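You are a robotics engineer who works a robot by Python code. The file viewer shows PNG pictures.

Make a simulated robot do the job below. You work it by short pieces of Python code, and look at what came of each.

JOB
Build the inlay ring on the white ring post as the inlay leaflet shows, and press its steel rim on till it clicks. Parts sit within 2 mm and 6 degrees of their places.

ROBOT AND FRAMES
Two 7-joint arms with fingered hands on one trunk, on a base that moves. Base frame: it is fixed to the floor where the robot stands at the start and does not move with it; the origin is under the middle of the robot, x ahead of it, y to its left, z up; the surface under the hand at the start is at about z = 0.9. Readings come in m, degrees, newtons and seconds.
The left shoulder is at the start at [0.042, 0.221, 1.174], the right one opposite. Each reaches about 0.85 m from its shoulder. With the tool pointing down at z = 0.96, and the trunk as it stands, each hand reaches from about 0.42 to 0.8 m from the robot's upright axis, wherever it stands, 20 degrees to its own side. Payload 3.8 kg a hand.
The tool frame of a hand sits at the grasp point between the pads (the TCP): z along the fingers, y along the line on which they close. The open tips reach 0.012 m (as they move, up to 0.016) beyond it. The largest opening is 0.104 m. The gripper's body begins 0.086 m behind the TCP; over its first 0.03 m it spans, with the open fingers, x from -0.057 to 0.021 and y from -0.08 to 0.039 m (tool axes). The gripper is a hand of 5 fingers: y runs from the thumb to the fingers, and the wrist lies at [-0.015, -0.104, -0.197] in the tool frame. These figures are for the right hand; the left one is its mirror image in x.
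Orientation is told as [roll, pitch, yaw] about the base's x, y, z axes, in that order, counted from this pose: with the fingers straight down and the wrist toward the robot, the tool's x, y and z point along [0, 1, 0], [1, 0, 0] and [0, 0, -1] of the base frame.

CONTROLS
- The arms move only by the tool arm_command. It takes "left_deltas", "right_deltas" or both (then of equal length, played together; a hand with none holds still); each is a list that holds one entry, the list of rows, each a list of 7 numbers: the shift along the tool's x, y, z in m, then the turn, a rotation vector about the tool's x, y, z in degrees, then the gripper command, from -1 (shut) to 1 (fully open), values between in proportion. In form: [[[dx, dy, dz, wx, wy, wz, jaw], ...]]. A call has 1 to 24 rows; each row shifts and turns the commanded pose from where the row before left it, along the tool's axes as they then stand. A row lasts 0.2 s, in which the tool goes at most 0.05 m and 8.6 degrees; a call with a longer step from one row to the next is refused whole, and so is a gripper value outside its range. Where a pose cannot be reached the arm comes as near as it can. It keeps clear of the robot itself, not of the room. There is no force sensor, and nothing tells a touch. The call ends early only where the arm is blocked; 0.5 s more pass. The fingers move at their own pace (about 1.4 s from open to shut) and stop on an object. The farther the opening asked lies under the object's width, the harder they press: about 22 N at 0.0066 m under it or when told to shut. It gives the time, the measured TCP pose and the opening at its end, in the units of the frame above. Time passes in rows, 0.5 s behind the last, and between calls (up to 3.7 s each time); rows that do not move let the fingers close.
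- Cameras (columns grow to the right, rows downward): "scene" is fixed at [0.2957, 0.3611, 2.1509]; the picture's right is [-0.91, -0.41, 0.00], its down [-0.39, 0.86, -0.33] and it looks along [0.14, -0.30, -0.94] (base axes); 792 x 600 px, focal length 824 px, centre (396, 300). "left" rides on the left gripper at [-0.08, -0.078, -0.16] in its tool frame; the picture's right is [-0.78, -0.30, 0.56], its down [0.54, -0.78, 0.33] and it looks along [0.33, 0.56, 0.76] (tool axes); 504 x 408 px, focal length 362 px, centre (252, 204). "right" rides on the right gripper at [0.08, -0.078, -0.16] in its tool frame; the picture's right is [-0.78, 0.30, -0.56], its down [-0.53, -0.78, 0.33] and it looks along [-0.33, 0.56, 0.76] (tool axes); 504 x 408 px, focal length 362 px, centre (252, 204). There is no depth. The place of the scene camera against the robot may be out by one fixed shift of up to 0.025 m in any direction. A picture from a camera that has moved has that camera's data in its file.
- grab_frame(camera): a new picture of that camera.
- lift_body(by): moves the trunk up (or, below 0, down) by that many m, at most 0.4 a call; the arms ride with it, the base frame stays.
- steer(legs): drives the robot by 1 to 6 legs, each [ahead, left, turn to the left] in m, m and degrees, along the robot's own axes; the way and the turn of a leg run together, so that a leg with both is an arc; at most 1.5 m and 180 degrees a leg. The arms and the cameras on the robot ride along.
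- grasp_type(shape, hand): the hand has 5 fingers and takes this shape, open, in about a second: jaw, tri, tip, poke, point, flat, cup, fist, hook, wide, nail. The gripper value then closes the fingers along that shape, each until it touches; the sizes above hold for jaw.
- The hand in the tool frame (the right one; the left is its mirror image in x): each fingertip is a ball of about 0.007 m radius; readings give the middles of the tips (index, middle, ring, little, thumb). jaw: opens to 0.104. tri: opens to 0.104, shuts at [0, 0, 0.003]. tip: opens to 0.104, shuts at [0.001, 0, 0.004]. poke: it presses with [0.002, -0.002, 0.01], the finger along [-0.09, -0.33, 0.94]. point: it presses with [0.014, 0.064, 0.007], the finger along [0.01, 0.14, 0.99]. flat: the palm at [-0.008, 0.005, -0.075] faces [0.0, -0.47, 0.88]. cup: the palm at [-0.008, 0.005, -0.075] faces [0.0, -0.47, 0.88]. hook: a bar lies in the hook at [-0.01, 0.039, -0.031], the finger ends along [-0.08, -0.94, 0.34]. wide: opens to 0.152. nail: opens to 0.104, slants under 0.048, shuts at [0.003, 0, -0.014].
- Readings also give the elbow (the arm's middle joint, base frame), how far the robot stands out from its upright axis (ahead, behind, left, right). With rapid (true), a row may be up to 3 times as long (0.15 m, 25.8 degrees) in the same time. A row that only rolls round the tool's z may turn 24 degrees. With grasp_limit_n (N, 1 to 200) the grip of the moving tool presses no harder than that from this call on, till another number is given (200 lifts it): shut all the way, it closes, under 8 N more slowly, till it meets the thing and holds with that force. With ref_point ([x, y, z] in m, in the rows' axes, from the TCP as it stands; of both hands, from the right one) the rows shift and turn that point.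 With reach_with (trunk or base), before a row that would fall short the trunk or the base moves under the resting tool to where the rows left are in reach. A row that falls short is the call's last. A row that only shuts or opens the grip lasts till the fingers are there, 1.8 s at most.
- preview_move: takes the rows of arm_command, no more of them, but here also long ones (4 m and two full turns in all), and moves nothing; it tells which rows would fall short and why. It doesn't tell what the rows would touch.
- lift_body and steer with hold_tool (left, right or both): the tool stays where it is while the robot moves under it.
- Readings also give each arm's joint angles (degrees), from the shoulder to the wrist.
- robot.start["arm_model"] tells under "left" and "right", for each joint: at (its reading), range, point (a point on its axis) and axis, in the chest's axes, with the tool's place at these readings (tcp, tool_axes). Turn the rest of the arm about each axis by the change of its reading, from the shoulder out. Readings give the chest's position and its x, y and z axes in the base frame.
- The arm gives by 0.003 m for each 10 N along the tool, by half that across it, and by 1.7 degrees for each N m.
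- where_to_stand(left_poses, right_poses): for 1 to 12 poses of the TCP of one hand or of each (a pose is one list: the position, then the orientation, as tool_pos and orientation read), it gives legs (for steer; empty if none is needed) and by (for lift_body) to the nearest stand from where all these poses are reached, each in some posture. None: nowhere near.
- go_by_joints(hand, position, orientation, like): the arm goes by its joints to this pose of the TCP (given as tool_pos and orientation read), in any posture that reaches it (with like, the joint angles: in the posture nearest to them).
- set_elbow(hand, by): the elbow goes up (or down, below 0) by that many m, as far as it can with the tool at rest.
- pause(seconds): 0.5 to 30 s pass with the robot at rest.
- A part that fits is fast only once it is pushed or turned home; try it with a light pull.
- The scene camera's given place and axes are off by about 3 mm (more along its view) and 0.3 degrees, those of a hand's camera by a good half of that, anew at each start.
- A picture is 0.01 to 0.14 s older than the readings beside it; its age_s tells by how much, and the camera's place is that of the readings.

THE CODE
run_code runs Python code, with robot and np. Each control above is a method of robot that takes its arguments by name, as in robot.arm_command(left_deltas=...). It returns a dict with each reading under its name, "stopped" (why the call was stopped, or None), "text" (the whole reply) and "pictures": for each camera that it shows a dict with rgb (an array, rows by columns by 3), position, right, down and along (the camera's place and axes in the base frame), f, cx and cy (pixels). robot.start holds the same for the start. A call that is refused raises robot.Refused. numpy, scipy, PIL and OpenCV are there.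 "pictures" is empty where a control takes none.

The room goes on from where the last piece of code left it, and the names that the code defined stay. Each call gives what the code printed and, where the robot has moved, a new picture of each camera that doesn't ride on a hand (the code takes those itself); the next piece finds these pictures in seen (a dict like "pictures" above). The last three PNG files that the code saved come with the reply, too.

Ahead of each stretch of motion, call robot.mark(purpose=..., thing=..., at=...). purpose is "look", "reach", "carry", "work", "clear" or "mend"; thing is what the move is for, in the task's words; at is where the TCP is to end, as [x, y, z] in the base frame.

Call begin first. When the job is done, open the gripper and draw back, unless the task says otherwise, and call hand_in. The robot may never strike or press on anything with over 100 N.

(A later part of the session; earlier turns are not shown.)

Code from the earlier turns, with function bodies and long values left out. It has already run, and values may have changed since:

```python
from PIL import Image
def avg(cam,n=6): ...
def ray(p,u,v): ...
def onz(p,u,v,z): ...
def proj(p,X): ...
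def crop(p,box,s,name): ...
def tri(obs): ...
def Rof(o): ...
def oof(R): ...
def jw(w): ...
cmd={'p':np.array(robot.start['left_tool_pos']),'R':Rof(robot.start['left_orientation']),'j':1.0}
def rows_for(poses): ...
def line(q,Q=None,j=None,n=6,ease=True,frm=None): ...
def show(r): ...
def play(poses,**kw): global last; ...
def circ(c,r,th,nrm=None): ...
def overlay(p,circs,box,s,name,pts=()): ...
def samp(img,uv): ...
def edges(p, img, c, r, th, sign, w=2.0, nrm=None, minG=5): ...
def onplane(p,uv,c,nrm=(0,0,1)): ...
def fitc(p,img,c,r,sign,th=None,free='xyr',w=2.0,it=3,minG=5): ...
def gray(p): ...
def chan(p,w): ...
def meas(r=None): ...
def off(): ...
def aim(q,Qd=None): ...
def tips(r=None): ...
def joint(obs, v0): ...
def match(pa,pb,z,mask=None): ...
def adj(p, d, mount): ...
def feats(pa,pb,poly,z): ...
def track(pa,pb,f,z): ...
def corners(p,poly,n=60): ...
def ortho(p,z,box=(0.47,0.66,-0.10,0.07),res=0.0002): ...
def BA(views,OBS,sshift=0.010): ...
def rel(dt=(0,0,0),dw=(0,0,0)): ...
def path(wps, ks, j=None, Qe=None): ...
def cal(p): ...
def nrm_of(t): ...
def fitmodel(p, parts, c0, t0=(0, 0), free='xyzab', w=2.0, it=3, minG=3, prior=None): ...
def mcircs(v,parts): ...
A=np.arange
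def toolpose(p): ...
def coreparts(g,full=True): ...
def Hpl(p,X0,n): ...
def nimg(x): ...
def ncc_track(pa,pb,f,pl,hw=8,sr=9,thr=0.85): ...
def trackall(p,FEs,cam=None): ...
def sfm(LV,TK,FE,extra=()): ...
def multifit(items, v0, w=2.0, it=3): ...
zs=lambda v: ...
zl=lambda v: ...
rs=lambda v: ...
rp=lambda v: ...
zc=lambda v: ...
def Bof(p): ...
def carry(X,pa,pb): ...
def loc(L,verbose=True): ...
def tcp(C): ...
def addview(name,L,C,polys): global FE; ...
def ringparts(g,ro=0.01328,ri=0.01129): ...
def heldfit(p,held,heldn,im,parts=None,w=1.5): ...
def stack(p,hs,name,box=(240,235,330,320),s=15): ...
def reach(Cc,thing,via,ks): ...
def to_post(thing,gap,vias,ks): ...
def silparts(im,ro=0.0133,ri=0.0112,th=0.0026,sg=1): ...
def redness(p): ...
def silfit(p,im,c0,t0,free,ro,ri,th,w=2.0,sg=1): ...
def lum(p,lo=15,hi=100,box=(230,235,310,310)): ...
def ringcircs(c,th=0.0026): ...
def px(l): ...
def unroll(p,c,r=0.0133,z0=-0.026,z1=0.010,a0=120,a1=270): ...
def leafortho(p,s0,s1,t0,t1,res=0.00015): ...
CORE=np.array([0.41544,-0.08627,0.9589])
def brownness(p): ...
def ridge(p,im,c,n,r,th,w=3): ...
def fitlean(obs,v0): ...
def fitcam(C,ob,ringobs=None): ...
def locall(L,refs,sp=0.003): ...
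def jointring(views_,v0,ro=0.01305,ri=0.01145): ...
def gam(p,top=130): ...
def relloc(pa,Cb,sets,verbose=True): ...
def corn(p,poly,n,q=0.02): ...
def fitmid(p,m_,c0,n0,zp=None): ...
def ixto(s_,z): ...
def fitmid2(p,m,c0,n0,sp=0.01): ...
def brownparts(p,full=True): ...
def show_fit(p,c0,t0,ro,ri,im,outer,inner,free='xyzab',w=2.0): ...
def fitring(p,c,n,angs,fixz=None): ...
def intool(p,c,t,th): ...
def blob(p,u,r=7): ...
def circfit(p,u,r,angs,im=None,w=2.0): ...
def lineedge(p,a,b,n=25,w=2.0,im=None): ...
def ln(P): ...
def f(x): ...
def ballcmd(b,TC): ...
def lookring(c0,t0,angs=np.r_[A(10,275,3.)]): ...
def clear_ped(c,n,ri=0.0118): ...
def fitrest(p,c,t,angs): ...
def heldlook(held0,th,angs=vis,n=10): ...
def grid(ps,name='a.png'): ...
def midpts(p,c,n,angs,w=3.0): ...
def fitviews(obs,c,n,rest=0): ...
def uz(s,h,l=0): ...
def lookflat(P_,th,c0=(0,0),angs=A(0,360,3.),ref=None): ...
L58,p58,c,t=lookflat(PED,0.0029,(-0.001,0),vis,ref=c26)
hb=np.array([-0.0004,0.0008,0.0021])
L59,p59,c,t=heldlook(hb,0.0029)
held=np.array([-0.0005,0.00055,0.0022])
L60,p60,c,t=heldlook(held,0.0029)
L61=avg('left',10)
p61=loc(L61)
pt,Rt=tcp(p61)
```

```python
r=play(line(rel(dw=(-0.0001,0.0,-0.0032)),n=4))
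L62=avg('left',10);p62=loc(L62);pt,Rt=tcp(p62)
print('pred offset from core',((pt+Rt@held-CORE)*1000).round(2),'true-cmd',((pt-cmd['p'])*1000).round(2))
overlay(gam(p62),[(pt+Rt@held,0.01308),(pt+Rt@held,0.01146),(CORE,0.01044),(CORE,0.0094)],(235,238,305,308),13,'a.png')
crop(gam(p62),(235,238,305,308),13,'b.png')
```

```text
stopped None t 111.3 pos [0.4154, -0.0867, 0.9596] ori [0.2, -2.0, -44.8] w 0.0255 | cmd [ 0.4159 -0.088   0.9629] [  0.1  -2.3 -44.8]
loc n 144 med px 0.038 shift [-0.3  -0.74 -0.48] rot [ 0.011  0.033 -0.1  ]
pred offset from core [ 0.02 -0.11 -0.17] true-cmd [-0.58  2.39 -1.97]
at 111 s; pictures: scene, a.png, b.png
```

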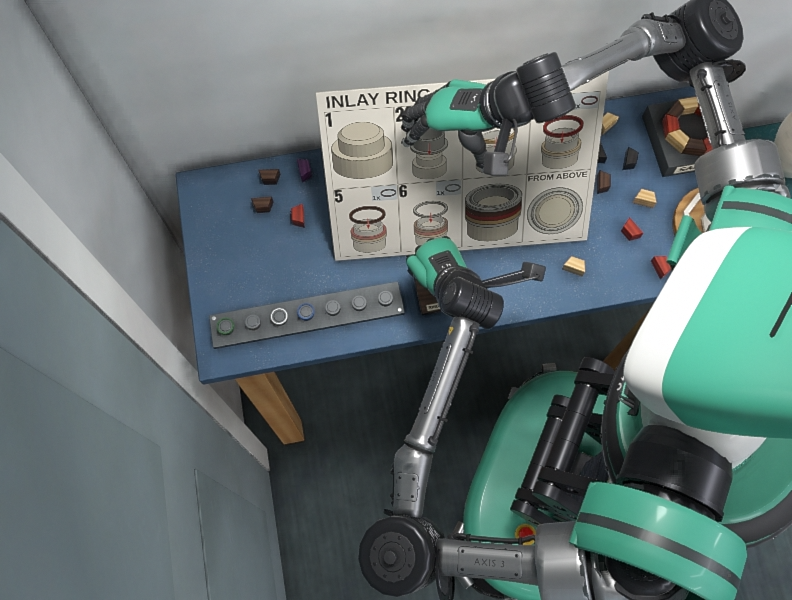

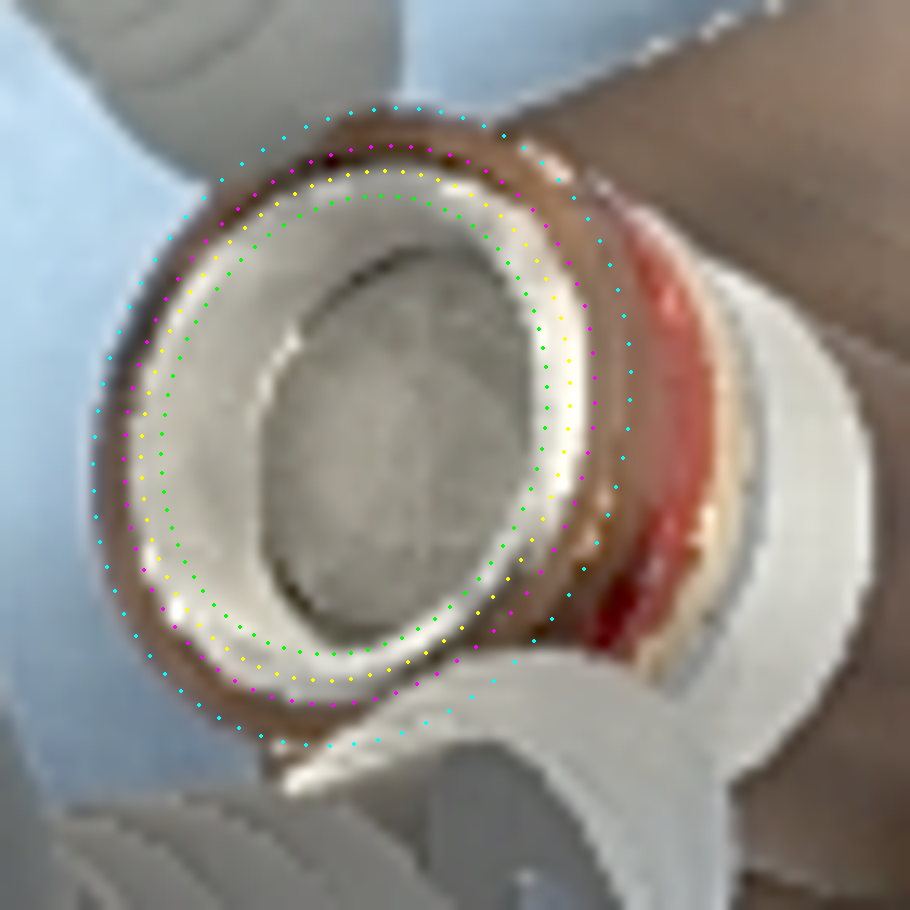

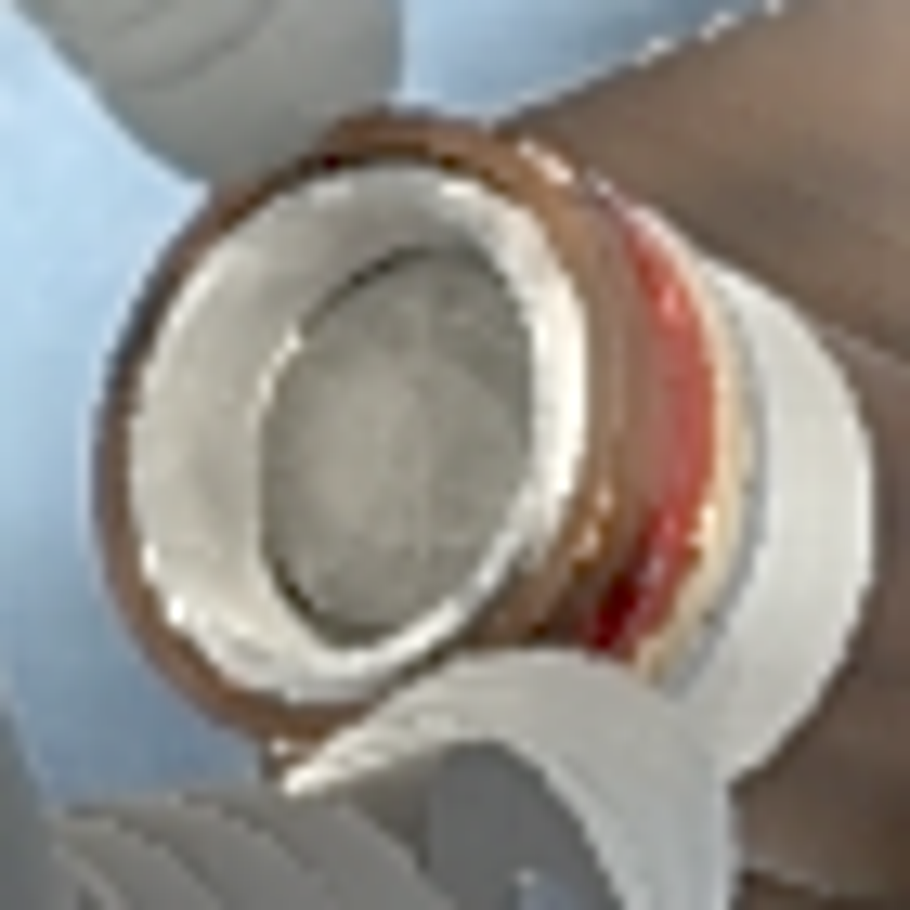

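```python
q=rel(dw=(0,0,-0.0016));r=play(line(q,n=2))
robot.mark(purpose="clear",thing="brown ring",at=(q+[0.002,0.002,0.018]).round(4).tolist())
R=cmd['R']
r=play([(q,R,jw(0.039))]+line(q+[0.003,0.002,0.020],j=jw(0.038),n=3,frm=(q,R,jw(0.039)))[:2]+[(q+[0.003,0.002,0.020],R,jw(0.038))])
L63=avg('left',12);p63=loc(L63);pt,Rt=tcp(p63)
u=proj(p63,CORE).astype(int);box=(u[0]-36,u[1]-36,u[0]+48,u[1]+42)
overlay(gam(p63),[(CORE-[0,0,0.0021],0.01308),(CORE-[0,0,0.005],0.0133),(CORE,0.01044),(CORE,0.0094)],box,11,'a.png')
crop(gam(p63),box,11,'b.png')
Image.fromarray(unroll(p63,CORE)).save('c.png')
```

```text
stopped None t 111.8 pos [0.4145, -0.0869, 0.9591] ori [0.2, -2.0, -44.9] w 0.0255 | cmd [ 0.4159 -0.088   0.9613] [  0.1  -2.3 -44.8]
stopped None t 113.8 pos [0.4186, -0.0837, 0.9795] ori [0.2, -2.1, -44.8] w 0.0385 | cmd [ 0.4189 -0.086   0.9813] [  0.1  -2.3 -44.8]
loc n 142 med px 0.04 shift [-0.58 -0.33 -0.03] rot [-0.014 -0.002 -0.015]
at 114 s; pictures: scene, a.png, b.png, c.png
```

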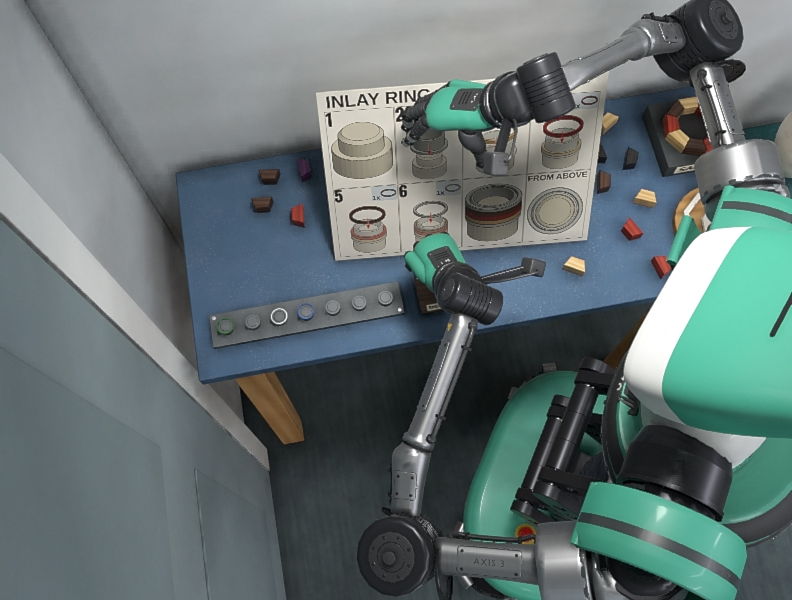

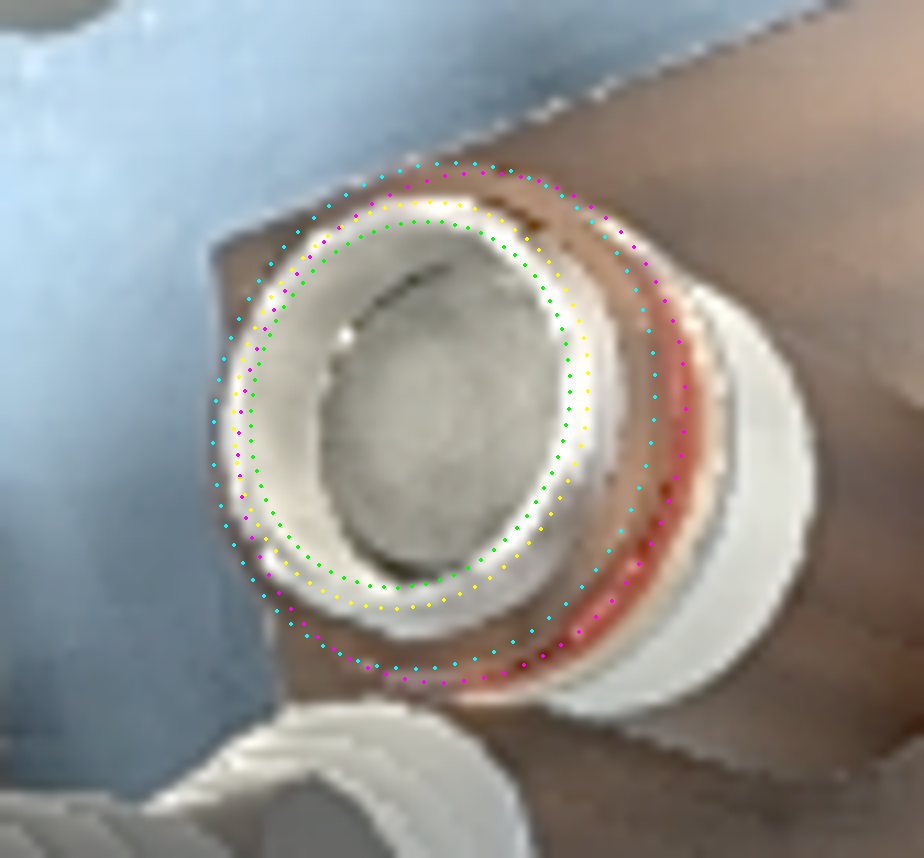

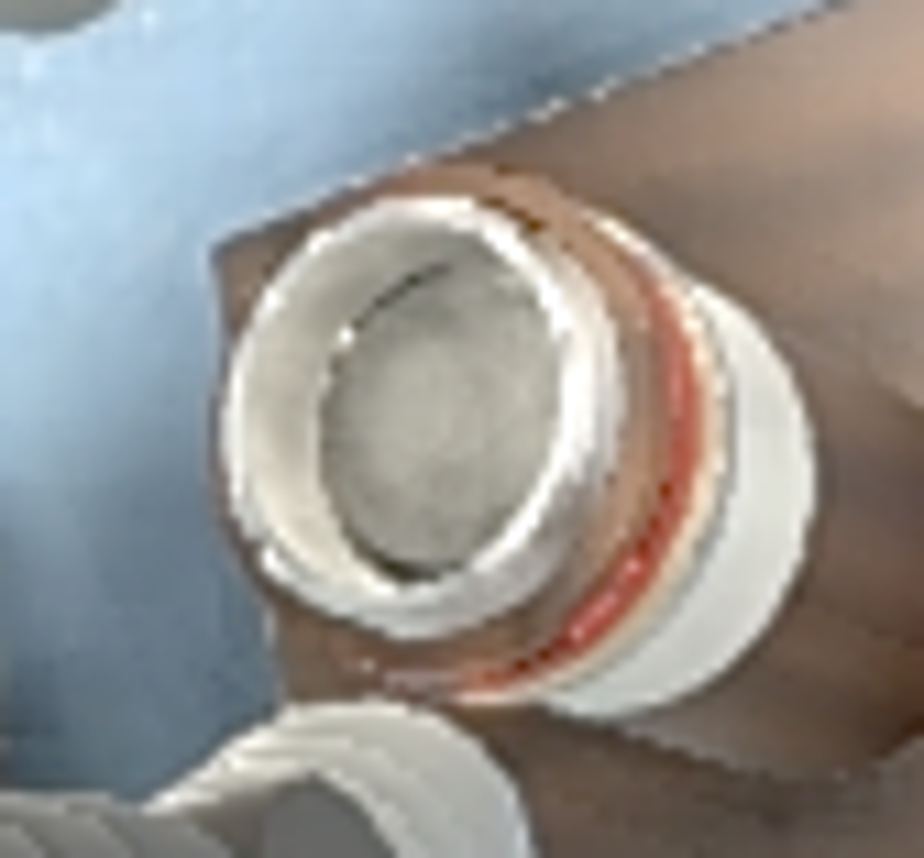

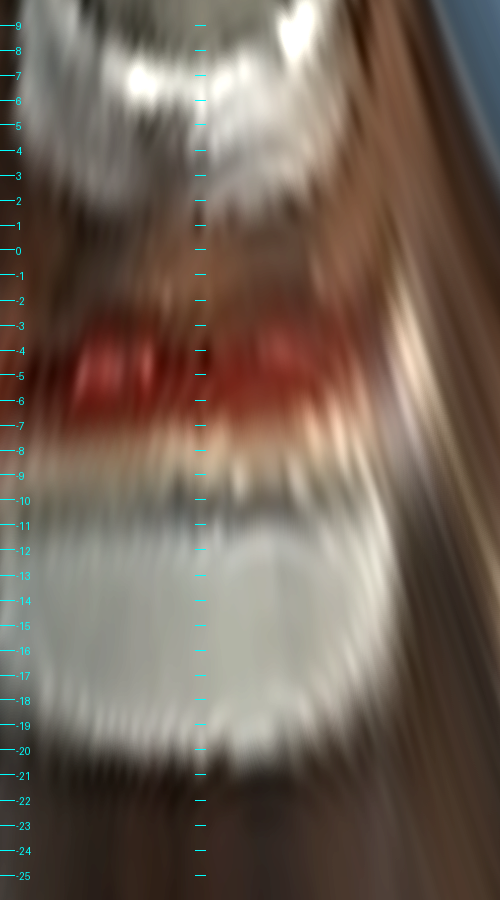

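```python
RIM=np.array([0.6305,0.0641,0.9222]);TC=np.array([-0.0010,0.0022,-0.0018])
WANT=np.array([-0.0003,0.0005,0.0046])
g_=RIM-Rt@WANT;q=g_-TC;print(g_)
robot.mark(purpose="reach",thing="steel rim",at=g_.round(4).tolist())
r=play(path([np.array([0.50,-0.030,0.977]),np.array([0.605,0.046,0.957]),q+[0,0,0.014],q+[0,0,0.002],q],[3,6,8,10,11],j=[jw(0.038)]*5))
L64=avg('left',12);p64=loc(L64);pt,Rt=tcp(p64);print(tips()[0]*1000,'true-cmd',((pt-cmd['p'])*1000).round(2))
u=proj(p64,RIM).astype(int);box=(u[0]-36,u[1]-40,u[0]+40,u[1]+36)
overlay(p64,[(RIM+[0,0,0.0021],0.01311),(RIM+[0,0,0.0021],0.0113),(RIM+[0,0,0.001],0.0084),(RIM-[0,0,0.012],0.01195)],box,12,'a.png')
crop(p64,box,12,'b.png')
```

```text
[0.63023038 0.06477801 0.92677884]
stopped None t 116.5 pos [0.6301, 0.0644, 0.9244] ori [0.1, -2.0, -44.9] w 0.0385 | cmd [0.6312 0.0626 0.9286] [  0.1  -2.3 -44.8]
loc n 70 med px 0.037 shift [-0.81 -0.6   0.4 ] rot [-0.009 -0.012 -0.084]
[[  0.   26.1   5. ]
 [  0.  -27.2   2.9]] true-cmd [-1.63  2.28 -2.58]
at 116 s; pictures: scene, a.png, b.png
```

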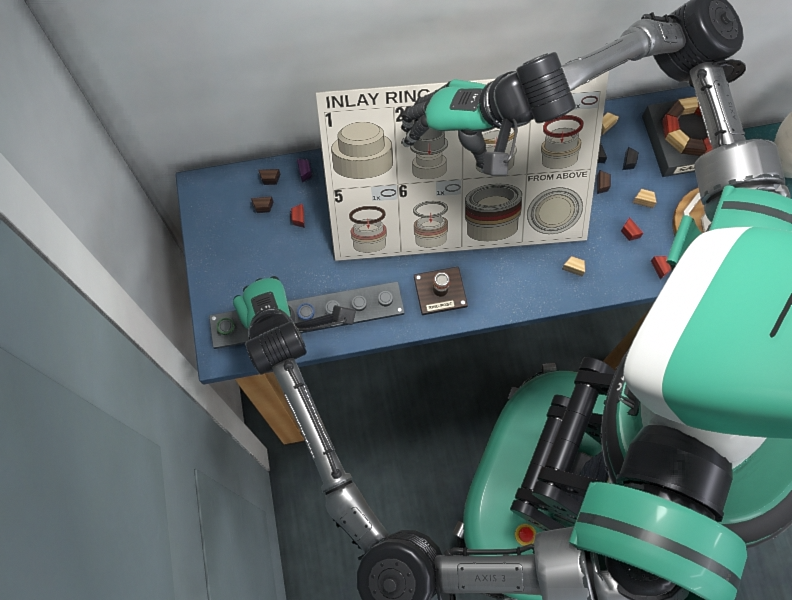

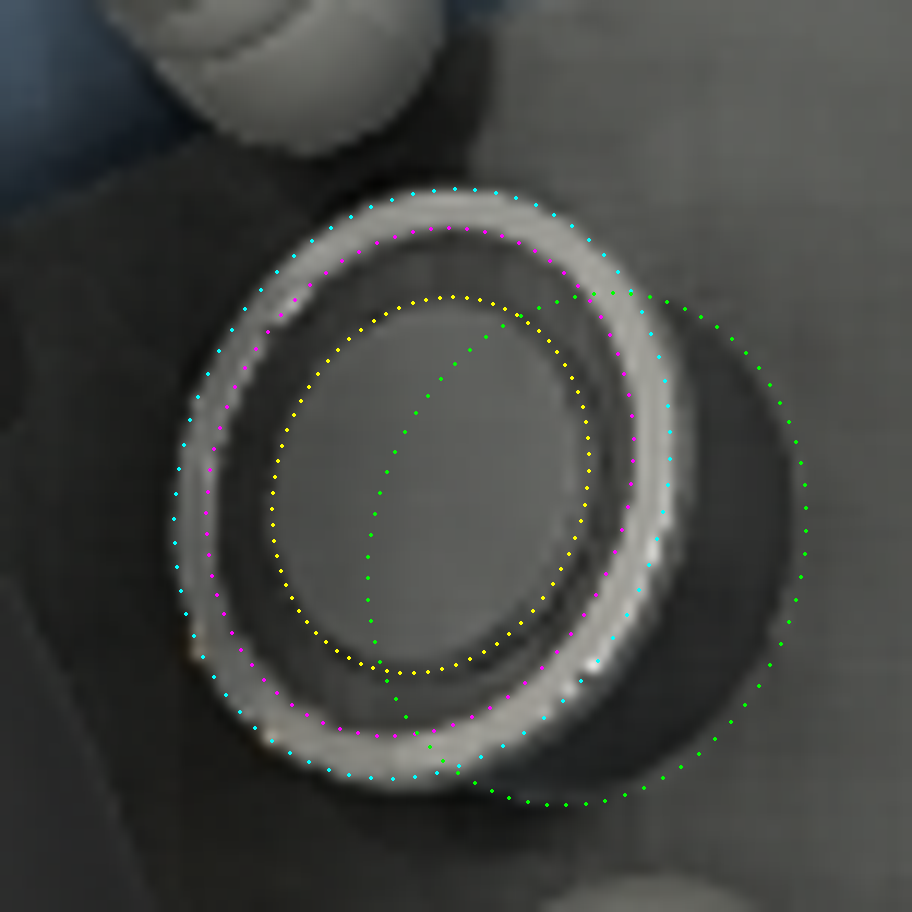

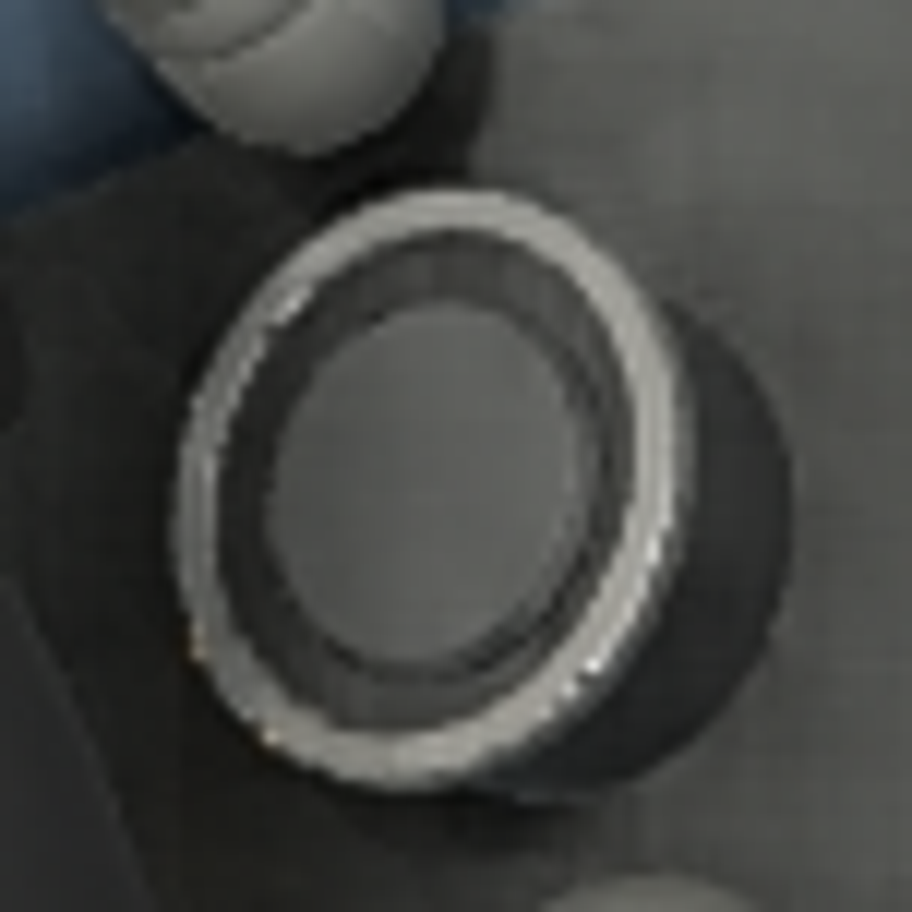

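```python
def rimparts(p,outer=np.r_[A(-40,100,3.),A(235,320,3.)],inner=A(130,290,3.)):
    g=gray(p);return [(0,0.01311,-1,outer,g),(0,0.0113,1,inner,g)]
def rimfit(p,c0,free='xy',t0=(0,0),**kw):
    v,e,uv=fitmodel(p,rimparts(p,**kw),c0,t0,free=free,w=1.5);pt,Rt=tcp(p)
    print(free,v[:3].round(5),np.degrees(v[3:]).round(1),round(e,3),'TOP in tool',(Rt.T@(v[:3]-pt)*1000).round(2));return v,uv
for fr in ['xy','xyab','xyzab']:
    v,uv=rimfit(p64,RIM+[0,0,0.0021],fr)
overlay(p64,[],box,12,'a.png',pts=uv)
print(tcp(p64)[0])
# the same pedestal from earlier views, for its height
for nm in ['p11','p12','p13','p14']:
    p=globals()[nm];print(nm,proj(p,RIM).round())
    try: rimfit(p,RIM+[0,0,0.0021],'xy')
    except Exception as e: print(e)
```

```text
xy [0.63048 0.0641  0.9243 ] [0. 0.] 0.101 TOP in tool [0.08 1.09 1.74]
xyab [0.63048 0.0641  0.9243 ] [-0.3 -0.3] 0.094 TOP in tool [0.08 1.09 1.74]
xyzab [0.62996 0.06413 0.92502] [ 0.1 -0.2] 0.089 TOP in tool [-0.26  0.73  1.01]
[0.6296045  0.06485731 0.92599942]
p11 [352. 252.]
xy [0.63052 0.06413 0.9243 ] [0. 0.] 0.08 TOP in tool [-42.25  -5.85  24.32]
p12 [342. 245.]
xy [0.63049 0.06412 0.9243 ] [0. 0.] 0.071 TOP in tool [-43.83  -7.94   3.67]
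p13 [339. 244.]
xy [0.63048 0.06414 0.9243 ] [0. 0.] 0.072 TOP in tool [-42.9   -6.98   3.62]
p14 [351. 252.]
xy [0.63051 0.06414 0.9243 ] [0. 0.] 0.082 TOP in tool [-42.67  -7.03  19.96]
at 116 s; pictures: a.png
```

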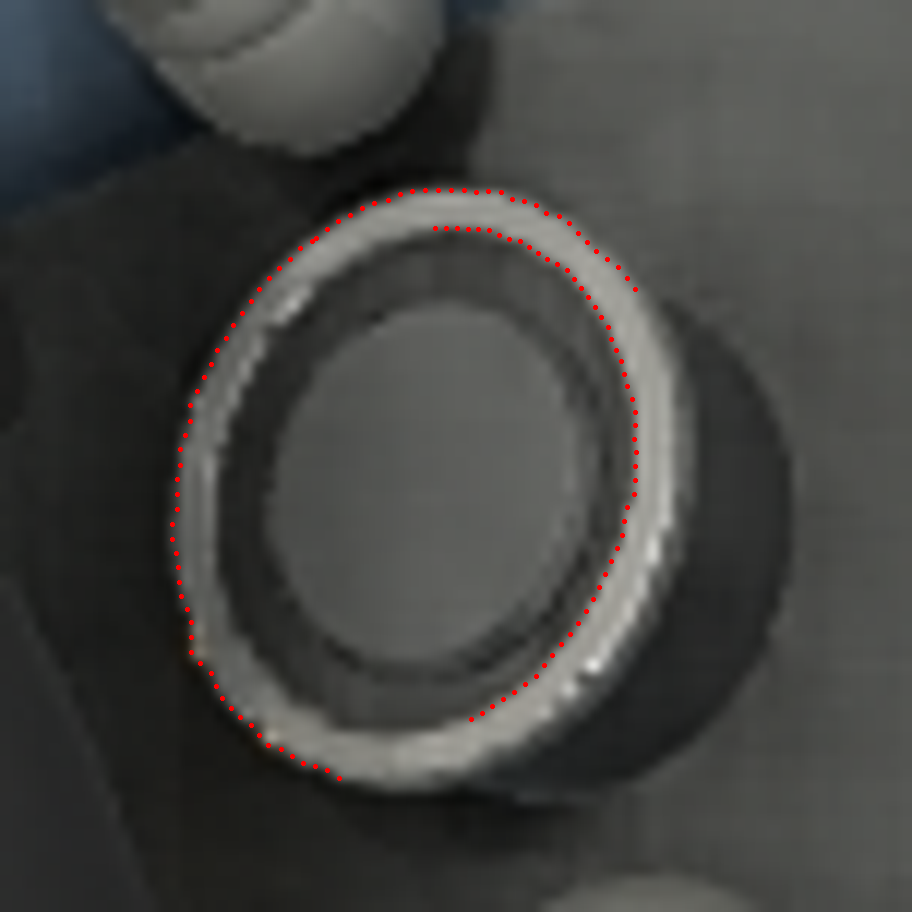

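```python
r=play(line(rel(dt=(0.0007,0.0005,-0.0007)),n=1))
L65=avg('left',10);p65=loc(L65);pt,Rt=tcp(p65);print('true-cmd',((pt-cmd['p'])*1000).round(2))
v,uv=rimfit(p65,RIM+[0,0,0.0021])
```

```text
stopped None t 117.1 pos [0.6314, 0.0646, 0.9254] ori [0.1, -2.1, -44.9] w 0.0385 | cmd [0.6321 0.0627 0.9293] [  0.1  -2.3 -44.8]
loc n 71 med px 0.037 shift [ 0.11 -0.53 -0.77] rot [ 0.037 -0.092 -0.013]
true-cmd [-1.16  2.2  -2.29]
xy [0.63047 0.06413 0.9243 ] [0. 0.] 0.098 TOP in tool [-0.87  0.17  2.72]
at 117 s; pictures: scene
```

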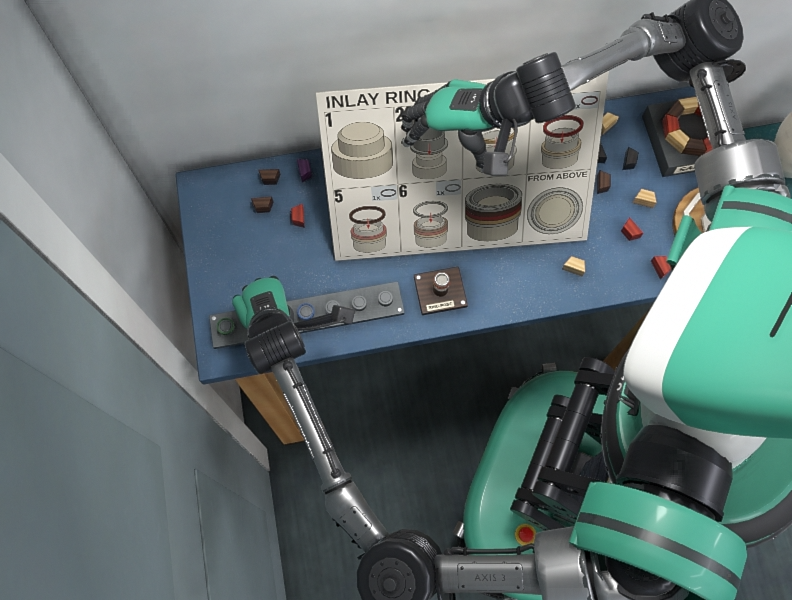

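```python
q=cmd['p'].copy();R=cmd['R']
r=play([(q,R,jw(0.0330)),(q,R,jw(0.0287)),(q,R,jw(0.0245))],grasp_limit_n=2.5)
L66=avg('left',10);p66=loc(L66);pt,Rt=tcp(p66);print(tips()[0]*1000,'true-cmd',((pt-cmd['p'])*1000).round(2))
RV=dict(outer=np.r_[A(-15,80,3.),A(240,292,3.)],inner=A(165,290,3.))
v,uv=rimfit(p66,RIM+[0,0,0.0021],**RV);v2,uv=rimfit(p66,RIM+[0,0,0.0021],'xyab',**RV)
overlay(p66,[(v[:3],0.01311),(v[:3],0.0113)],box,12,'a.png');grid([p58,p66],'b.png')
```

```text
stopped None t 118.6 pos [0.6314, 0.0647, 0.9254] ori [0.1, -2.1, -44.9] w 0.0286 | cmd [0.6321 0.0627 0.9293] [  0.1  -2.3 -44.8]
loc n 71 med px 0.033 shift [ 0.14 -0.51 -0.75] rot [ 0.041 -0.103 -0.017]
[[  0.   18.7   3. ]
 [  0.2 -20.2   2. ]] true-cmd [-1.14  2.27 -2.16]
xy [0.63101 0.06407 0.9243 ] [0. 0.] 0.129 TOP in tool [-0.6   0.62  2.86]
xyab [0.63103 0.06406 0.9243 ] [ 0.2 -0.9] 0.122 TOP in tool [-0.6   0.65  2.86]
at 119 s; pictures: scene, a.png, b.png
```

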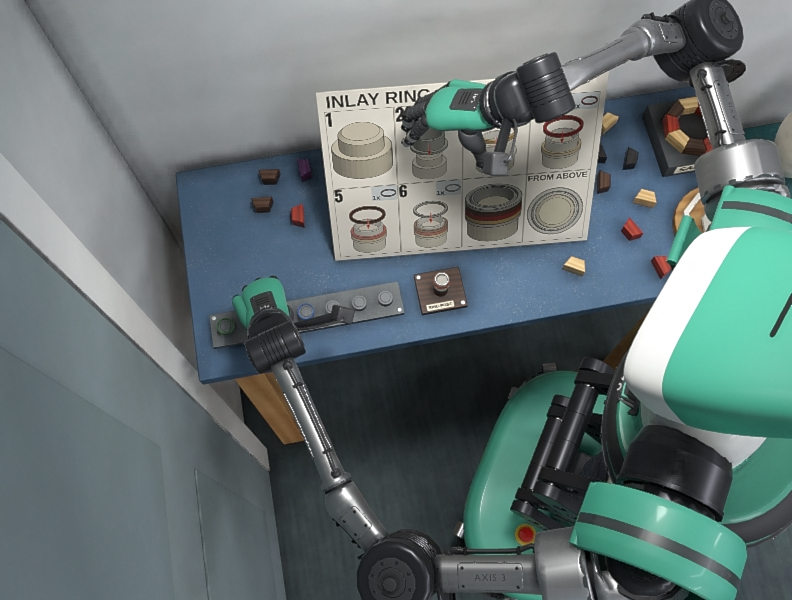

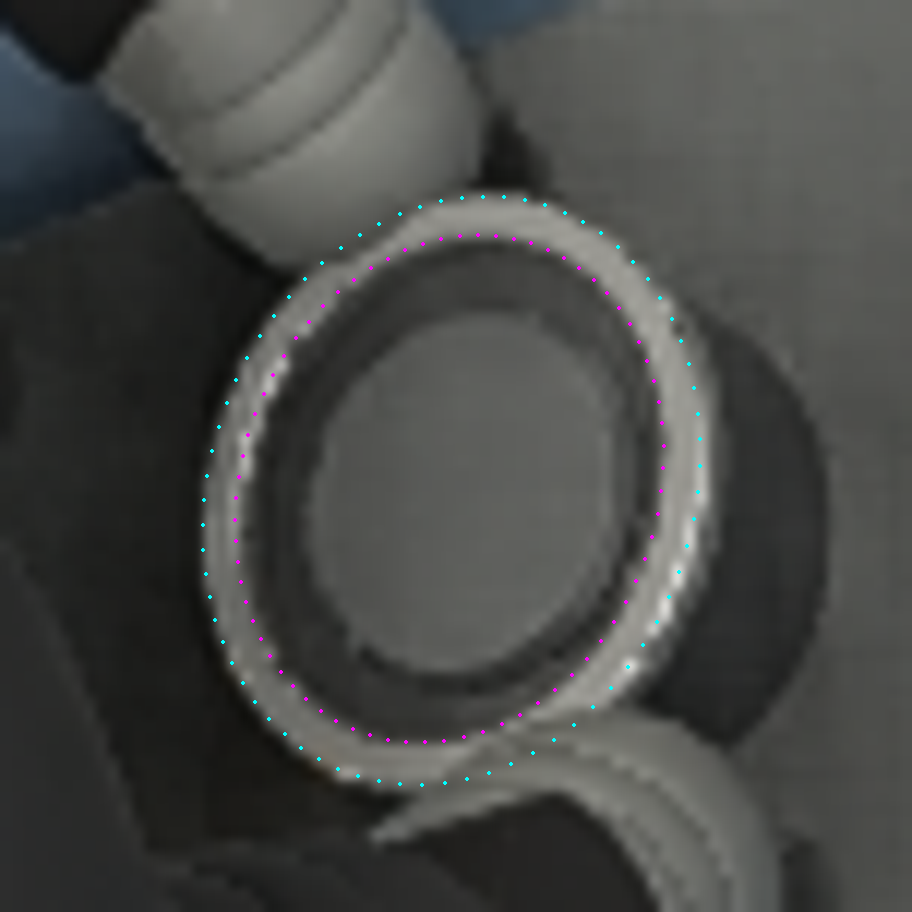

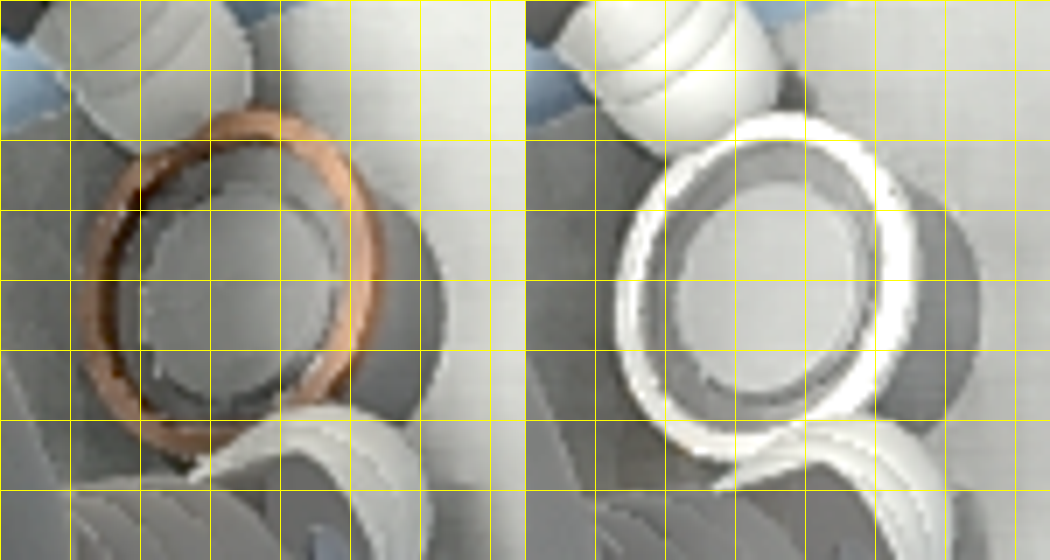

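```python
robot.mark(purpose="carry",thing="steel rim",at=[0.4155,-0.0863,0.962])
r=play(line(rel(dw=(0,0,0.0035)),n=4))
held=np.array([-0.0006,0.00062,0.00286])
L67=avg('left',10);p67=loc(L67);pt,Rt=tcp(p67);print(tips()[0]*1000,'true-cmd',((pt-cmd['p'])*1000).round(2),pt)
v,uv=rimfit(p67,pt+Rt@held,**RV);v2,uv=rimfit(p67,pt+Rt@held,'xyab',**RV)
overlay(p67,[(pt+Rt@held,0.01311),(pt+Rt@held,0.0113)],box,12,'a.png')
```

```text
stopped None t 119.8 pos [0.6321, 0.0653, 0.9311] ori [0.1, -2.1, -44.8] w 0.0273 | cmd [0.6321 0.0627 0.9328] [  0.1  -2.3 -44.8]
loc n 72 med px 0.039 shift [-1.04 -0.48  0.28] rot [ 0.029 -0.079  0.022]
[[  0.   18.7   3. ]
 [  0.2 -20.2   2. ]] true-cmd [-1.03  3.6  -1.86] [0.6310228  0.06634459 0.9309383 ]
xy [0.63112 0.06554 0.9281 ] [0. 0.] 0.131 TOP in tool [-0.51  0.53  2.86]
xyab [0.63114 0.06552 0.9281 ] [ 0.6 -1.3] 0.111 TOP in tool [-0.51  0.56  2.86]
at 120 s; pictures: scene, a.png
```

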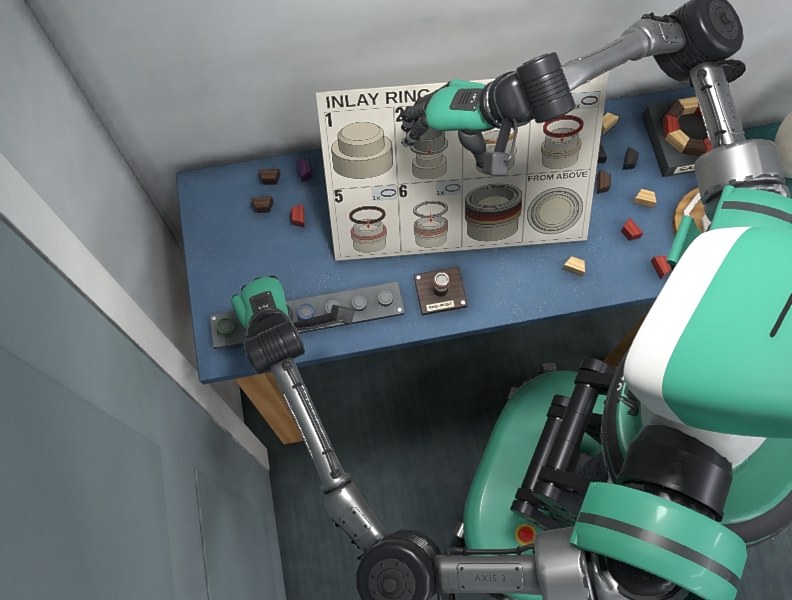

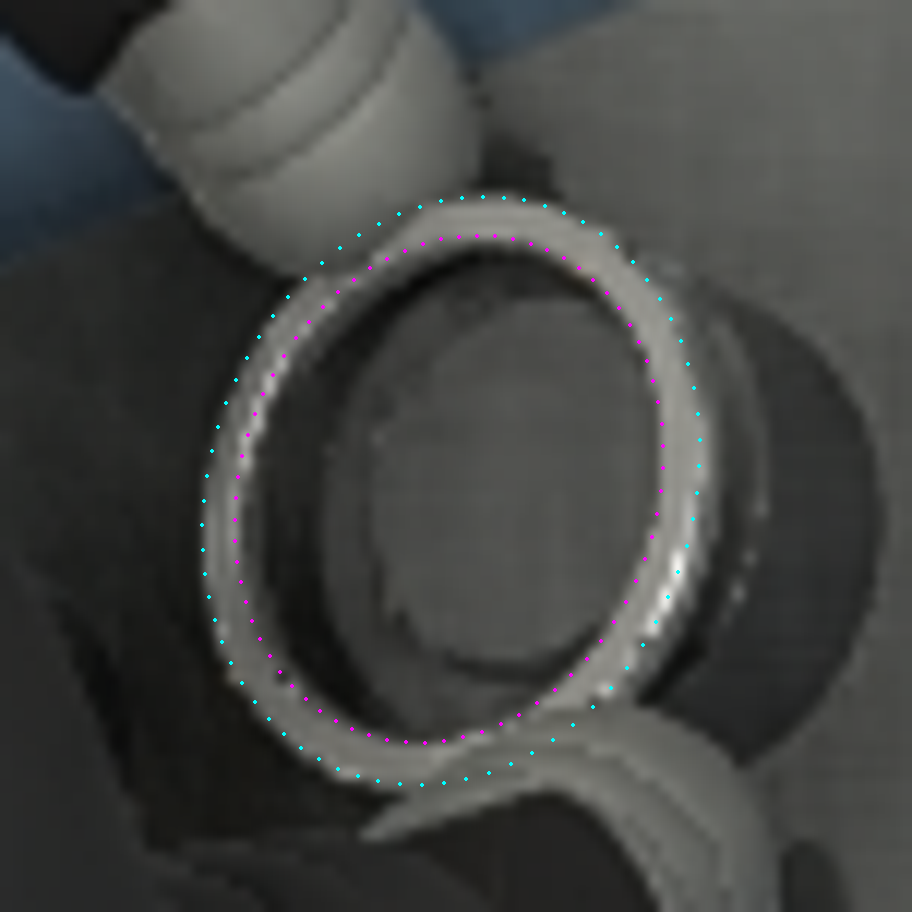

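```python
held=np.array([-0.00055,0.00057,0.00286]);TH=0.0021;TCp=np.array([-0.0006,0.0023,-0.0016])
r=to_post("steel rim",0.0032,[np.array([0.59,0.035,0.964]),np.array([0.468,-0.051,0.977])],[2,5,10,14,16])
L68=avg('left',10);p68=loc(L68);pt,Rt=tcp(p68)
print('pred offset from core',((pt+Rt@held-CORE)*1000).round(2),'true-cmd',((pt-cmd['p'])*1000).round(2))
overlay(p68,[(pt+Rt@held,0.01311),(pt+Rt@held,0.0113),(CORE,0.01044),(CORE,0.0094)],(235,238,310,313),12,'a.png')
crop(p68,(235,238,310,313),12,'b.png')
```

```text
stopped None t 123.4 pos [0.4152, -0.0865, 0.966] ori [0.1, -2.0, -44.9] w 0.0273 | cmd [ 0.4159 -0.0877  0.9686] [  0.1  -2.3 -44.8]
loc n 146 med px 0.038 shift [ 0.14 -1.78 -1.07] rot [-0.001  0.059 -0.025]
pred offset from core [-0.   -0.18  4.53] true-cmd [-0.6   2.12 -2.37]
at 123 s; pictures: scene, a.png, b.png
```

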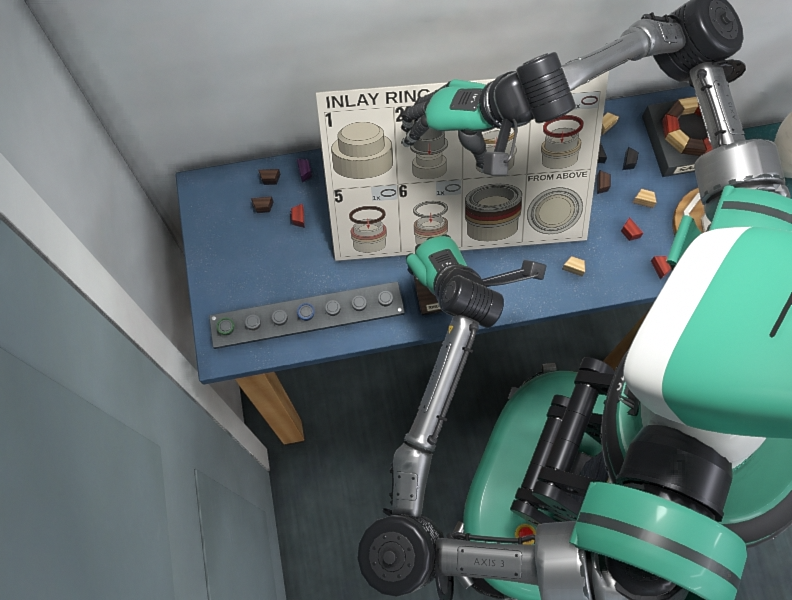

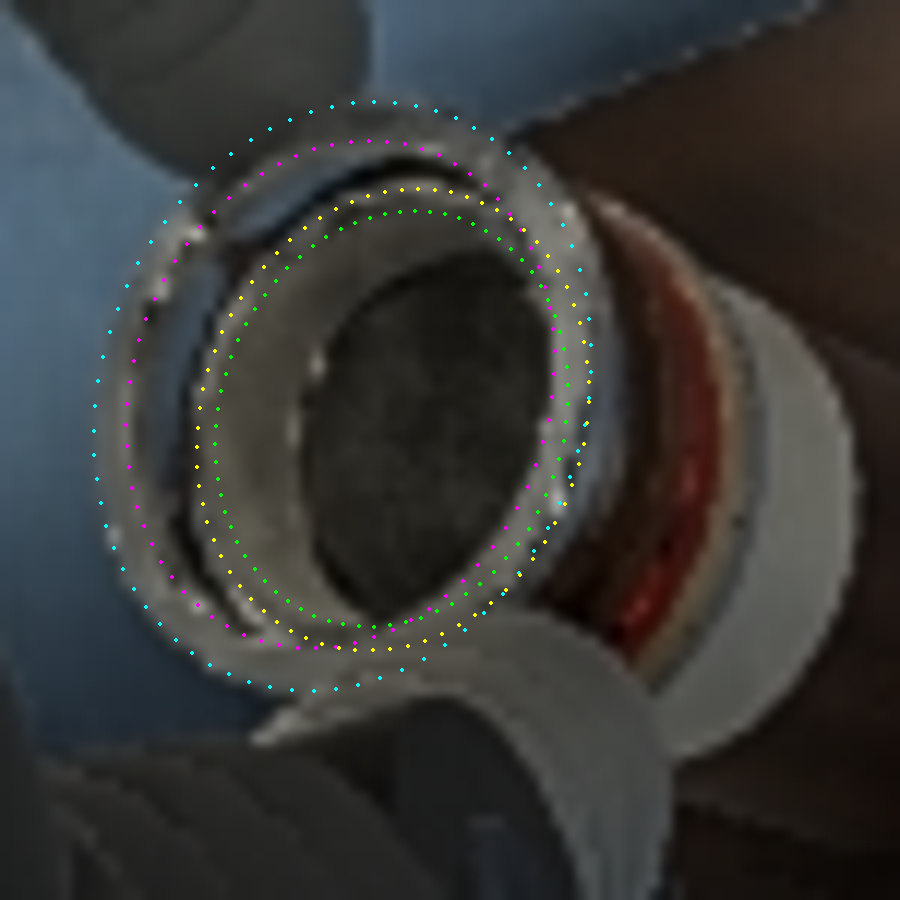

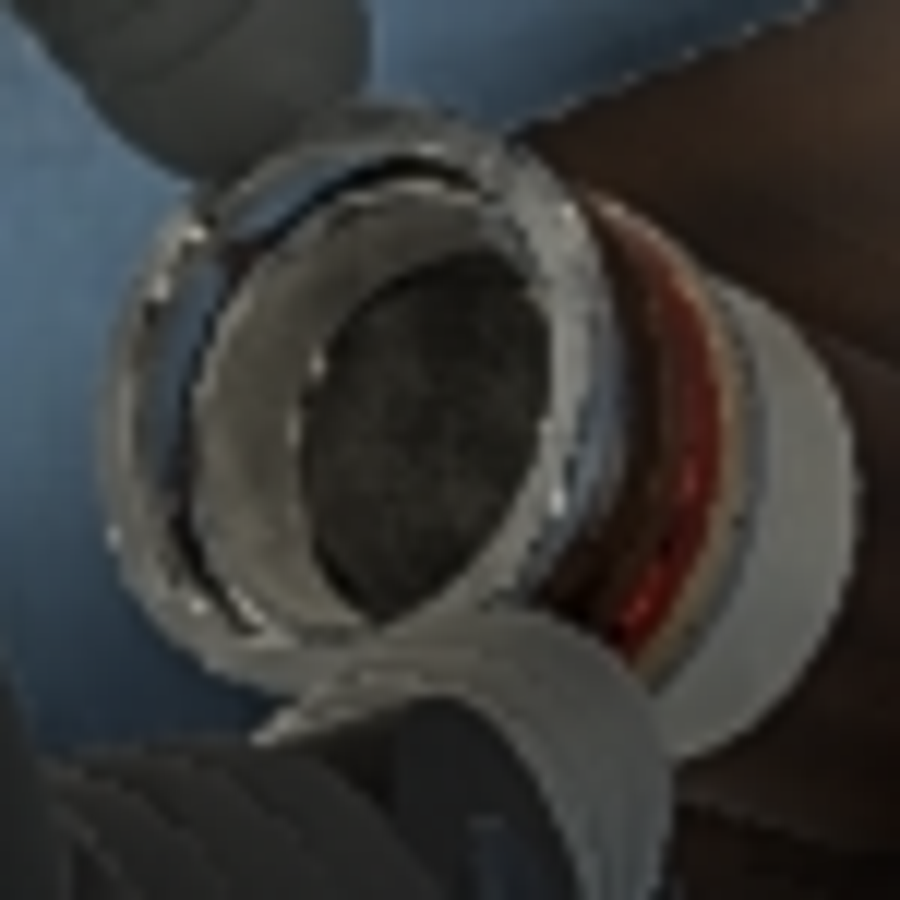

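```python
r=play(line(rel(dw=(0.0,0.0001,-0.0033)),n=4))
L69=avg('left',10);p69=loc(L69);pt,Rt=tcp(p69)
print('pred offset from core',((pt+Rt@held-CORE)*1000).round(2),'true-cmd',((pt-cmd['p'])*1000).round(2))
def br(p,k=1.7): q=dict(p);q['rgb']=(p['rgb']*k).clip(0,255).astype(np.uint8);return q
overlay(br(p69),[(pt+Rt@held,0.01311),(pt+Rt@held,0.0113),(CORE,0.01044),(CORE,0.0094)],(235,238,310,313),12,'a.png')
crop(br(p69),(235,238,310,313),12,'b.png')
```

```text
stopped None t 124.5 pos [0.4148, -0.0862, 0.963] ori [0.0, -2.0, -44.9] w 0.0273 | cmd [ 0.4159 -0.0876  0.9653] [  0.1  -2.3 -44.8]
loc n 144 med px 0.044 shift [ 0.97 -0.03 -0.17] rot [-0.027  0.032 -0.033]
pred offset from core [0.29 0.3  1.31] true-cmd [-0.31  2.49 -2.29]
at 125 s; pictures: scene, a.png, b.png
```

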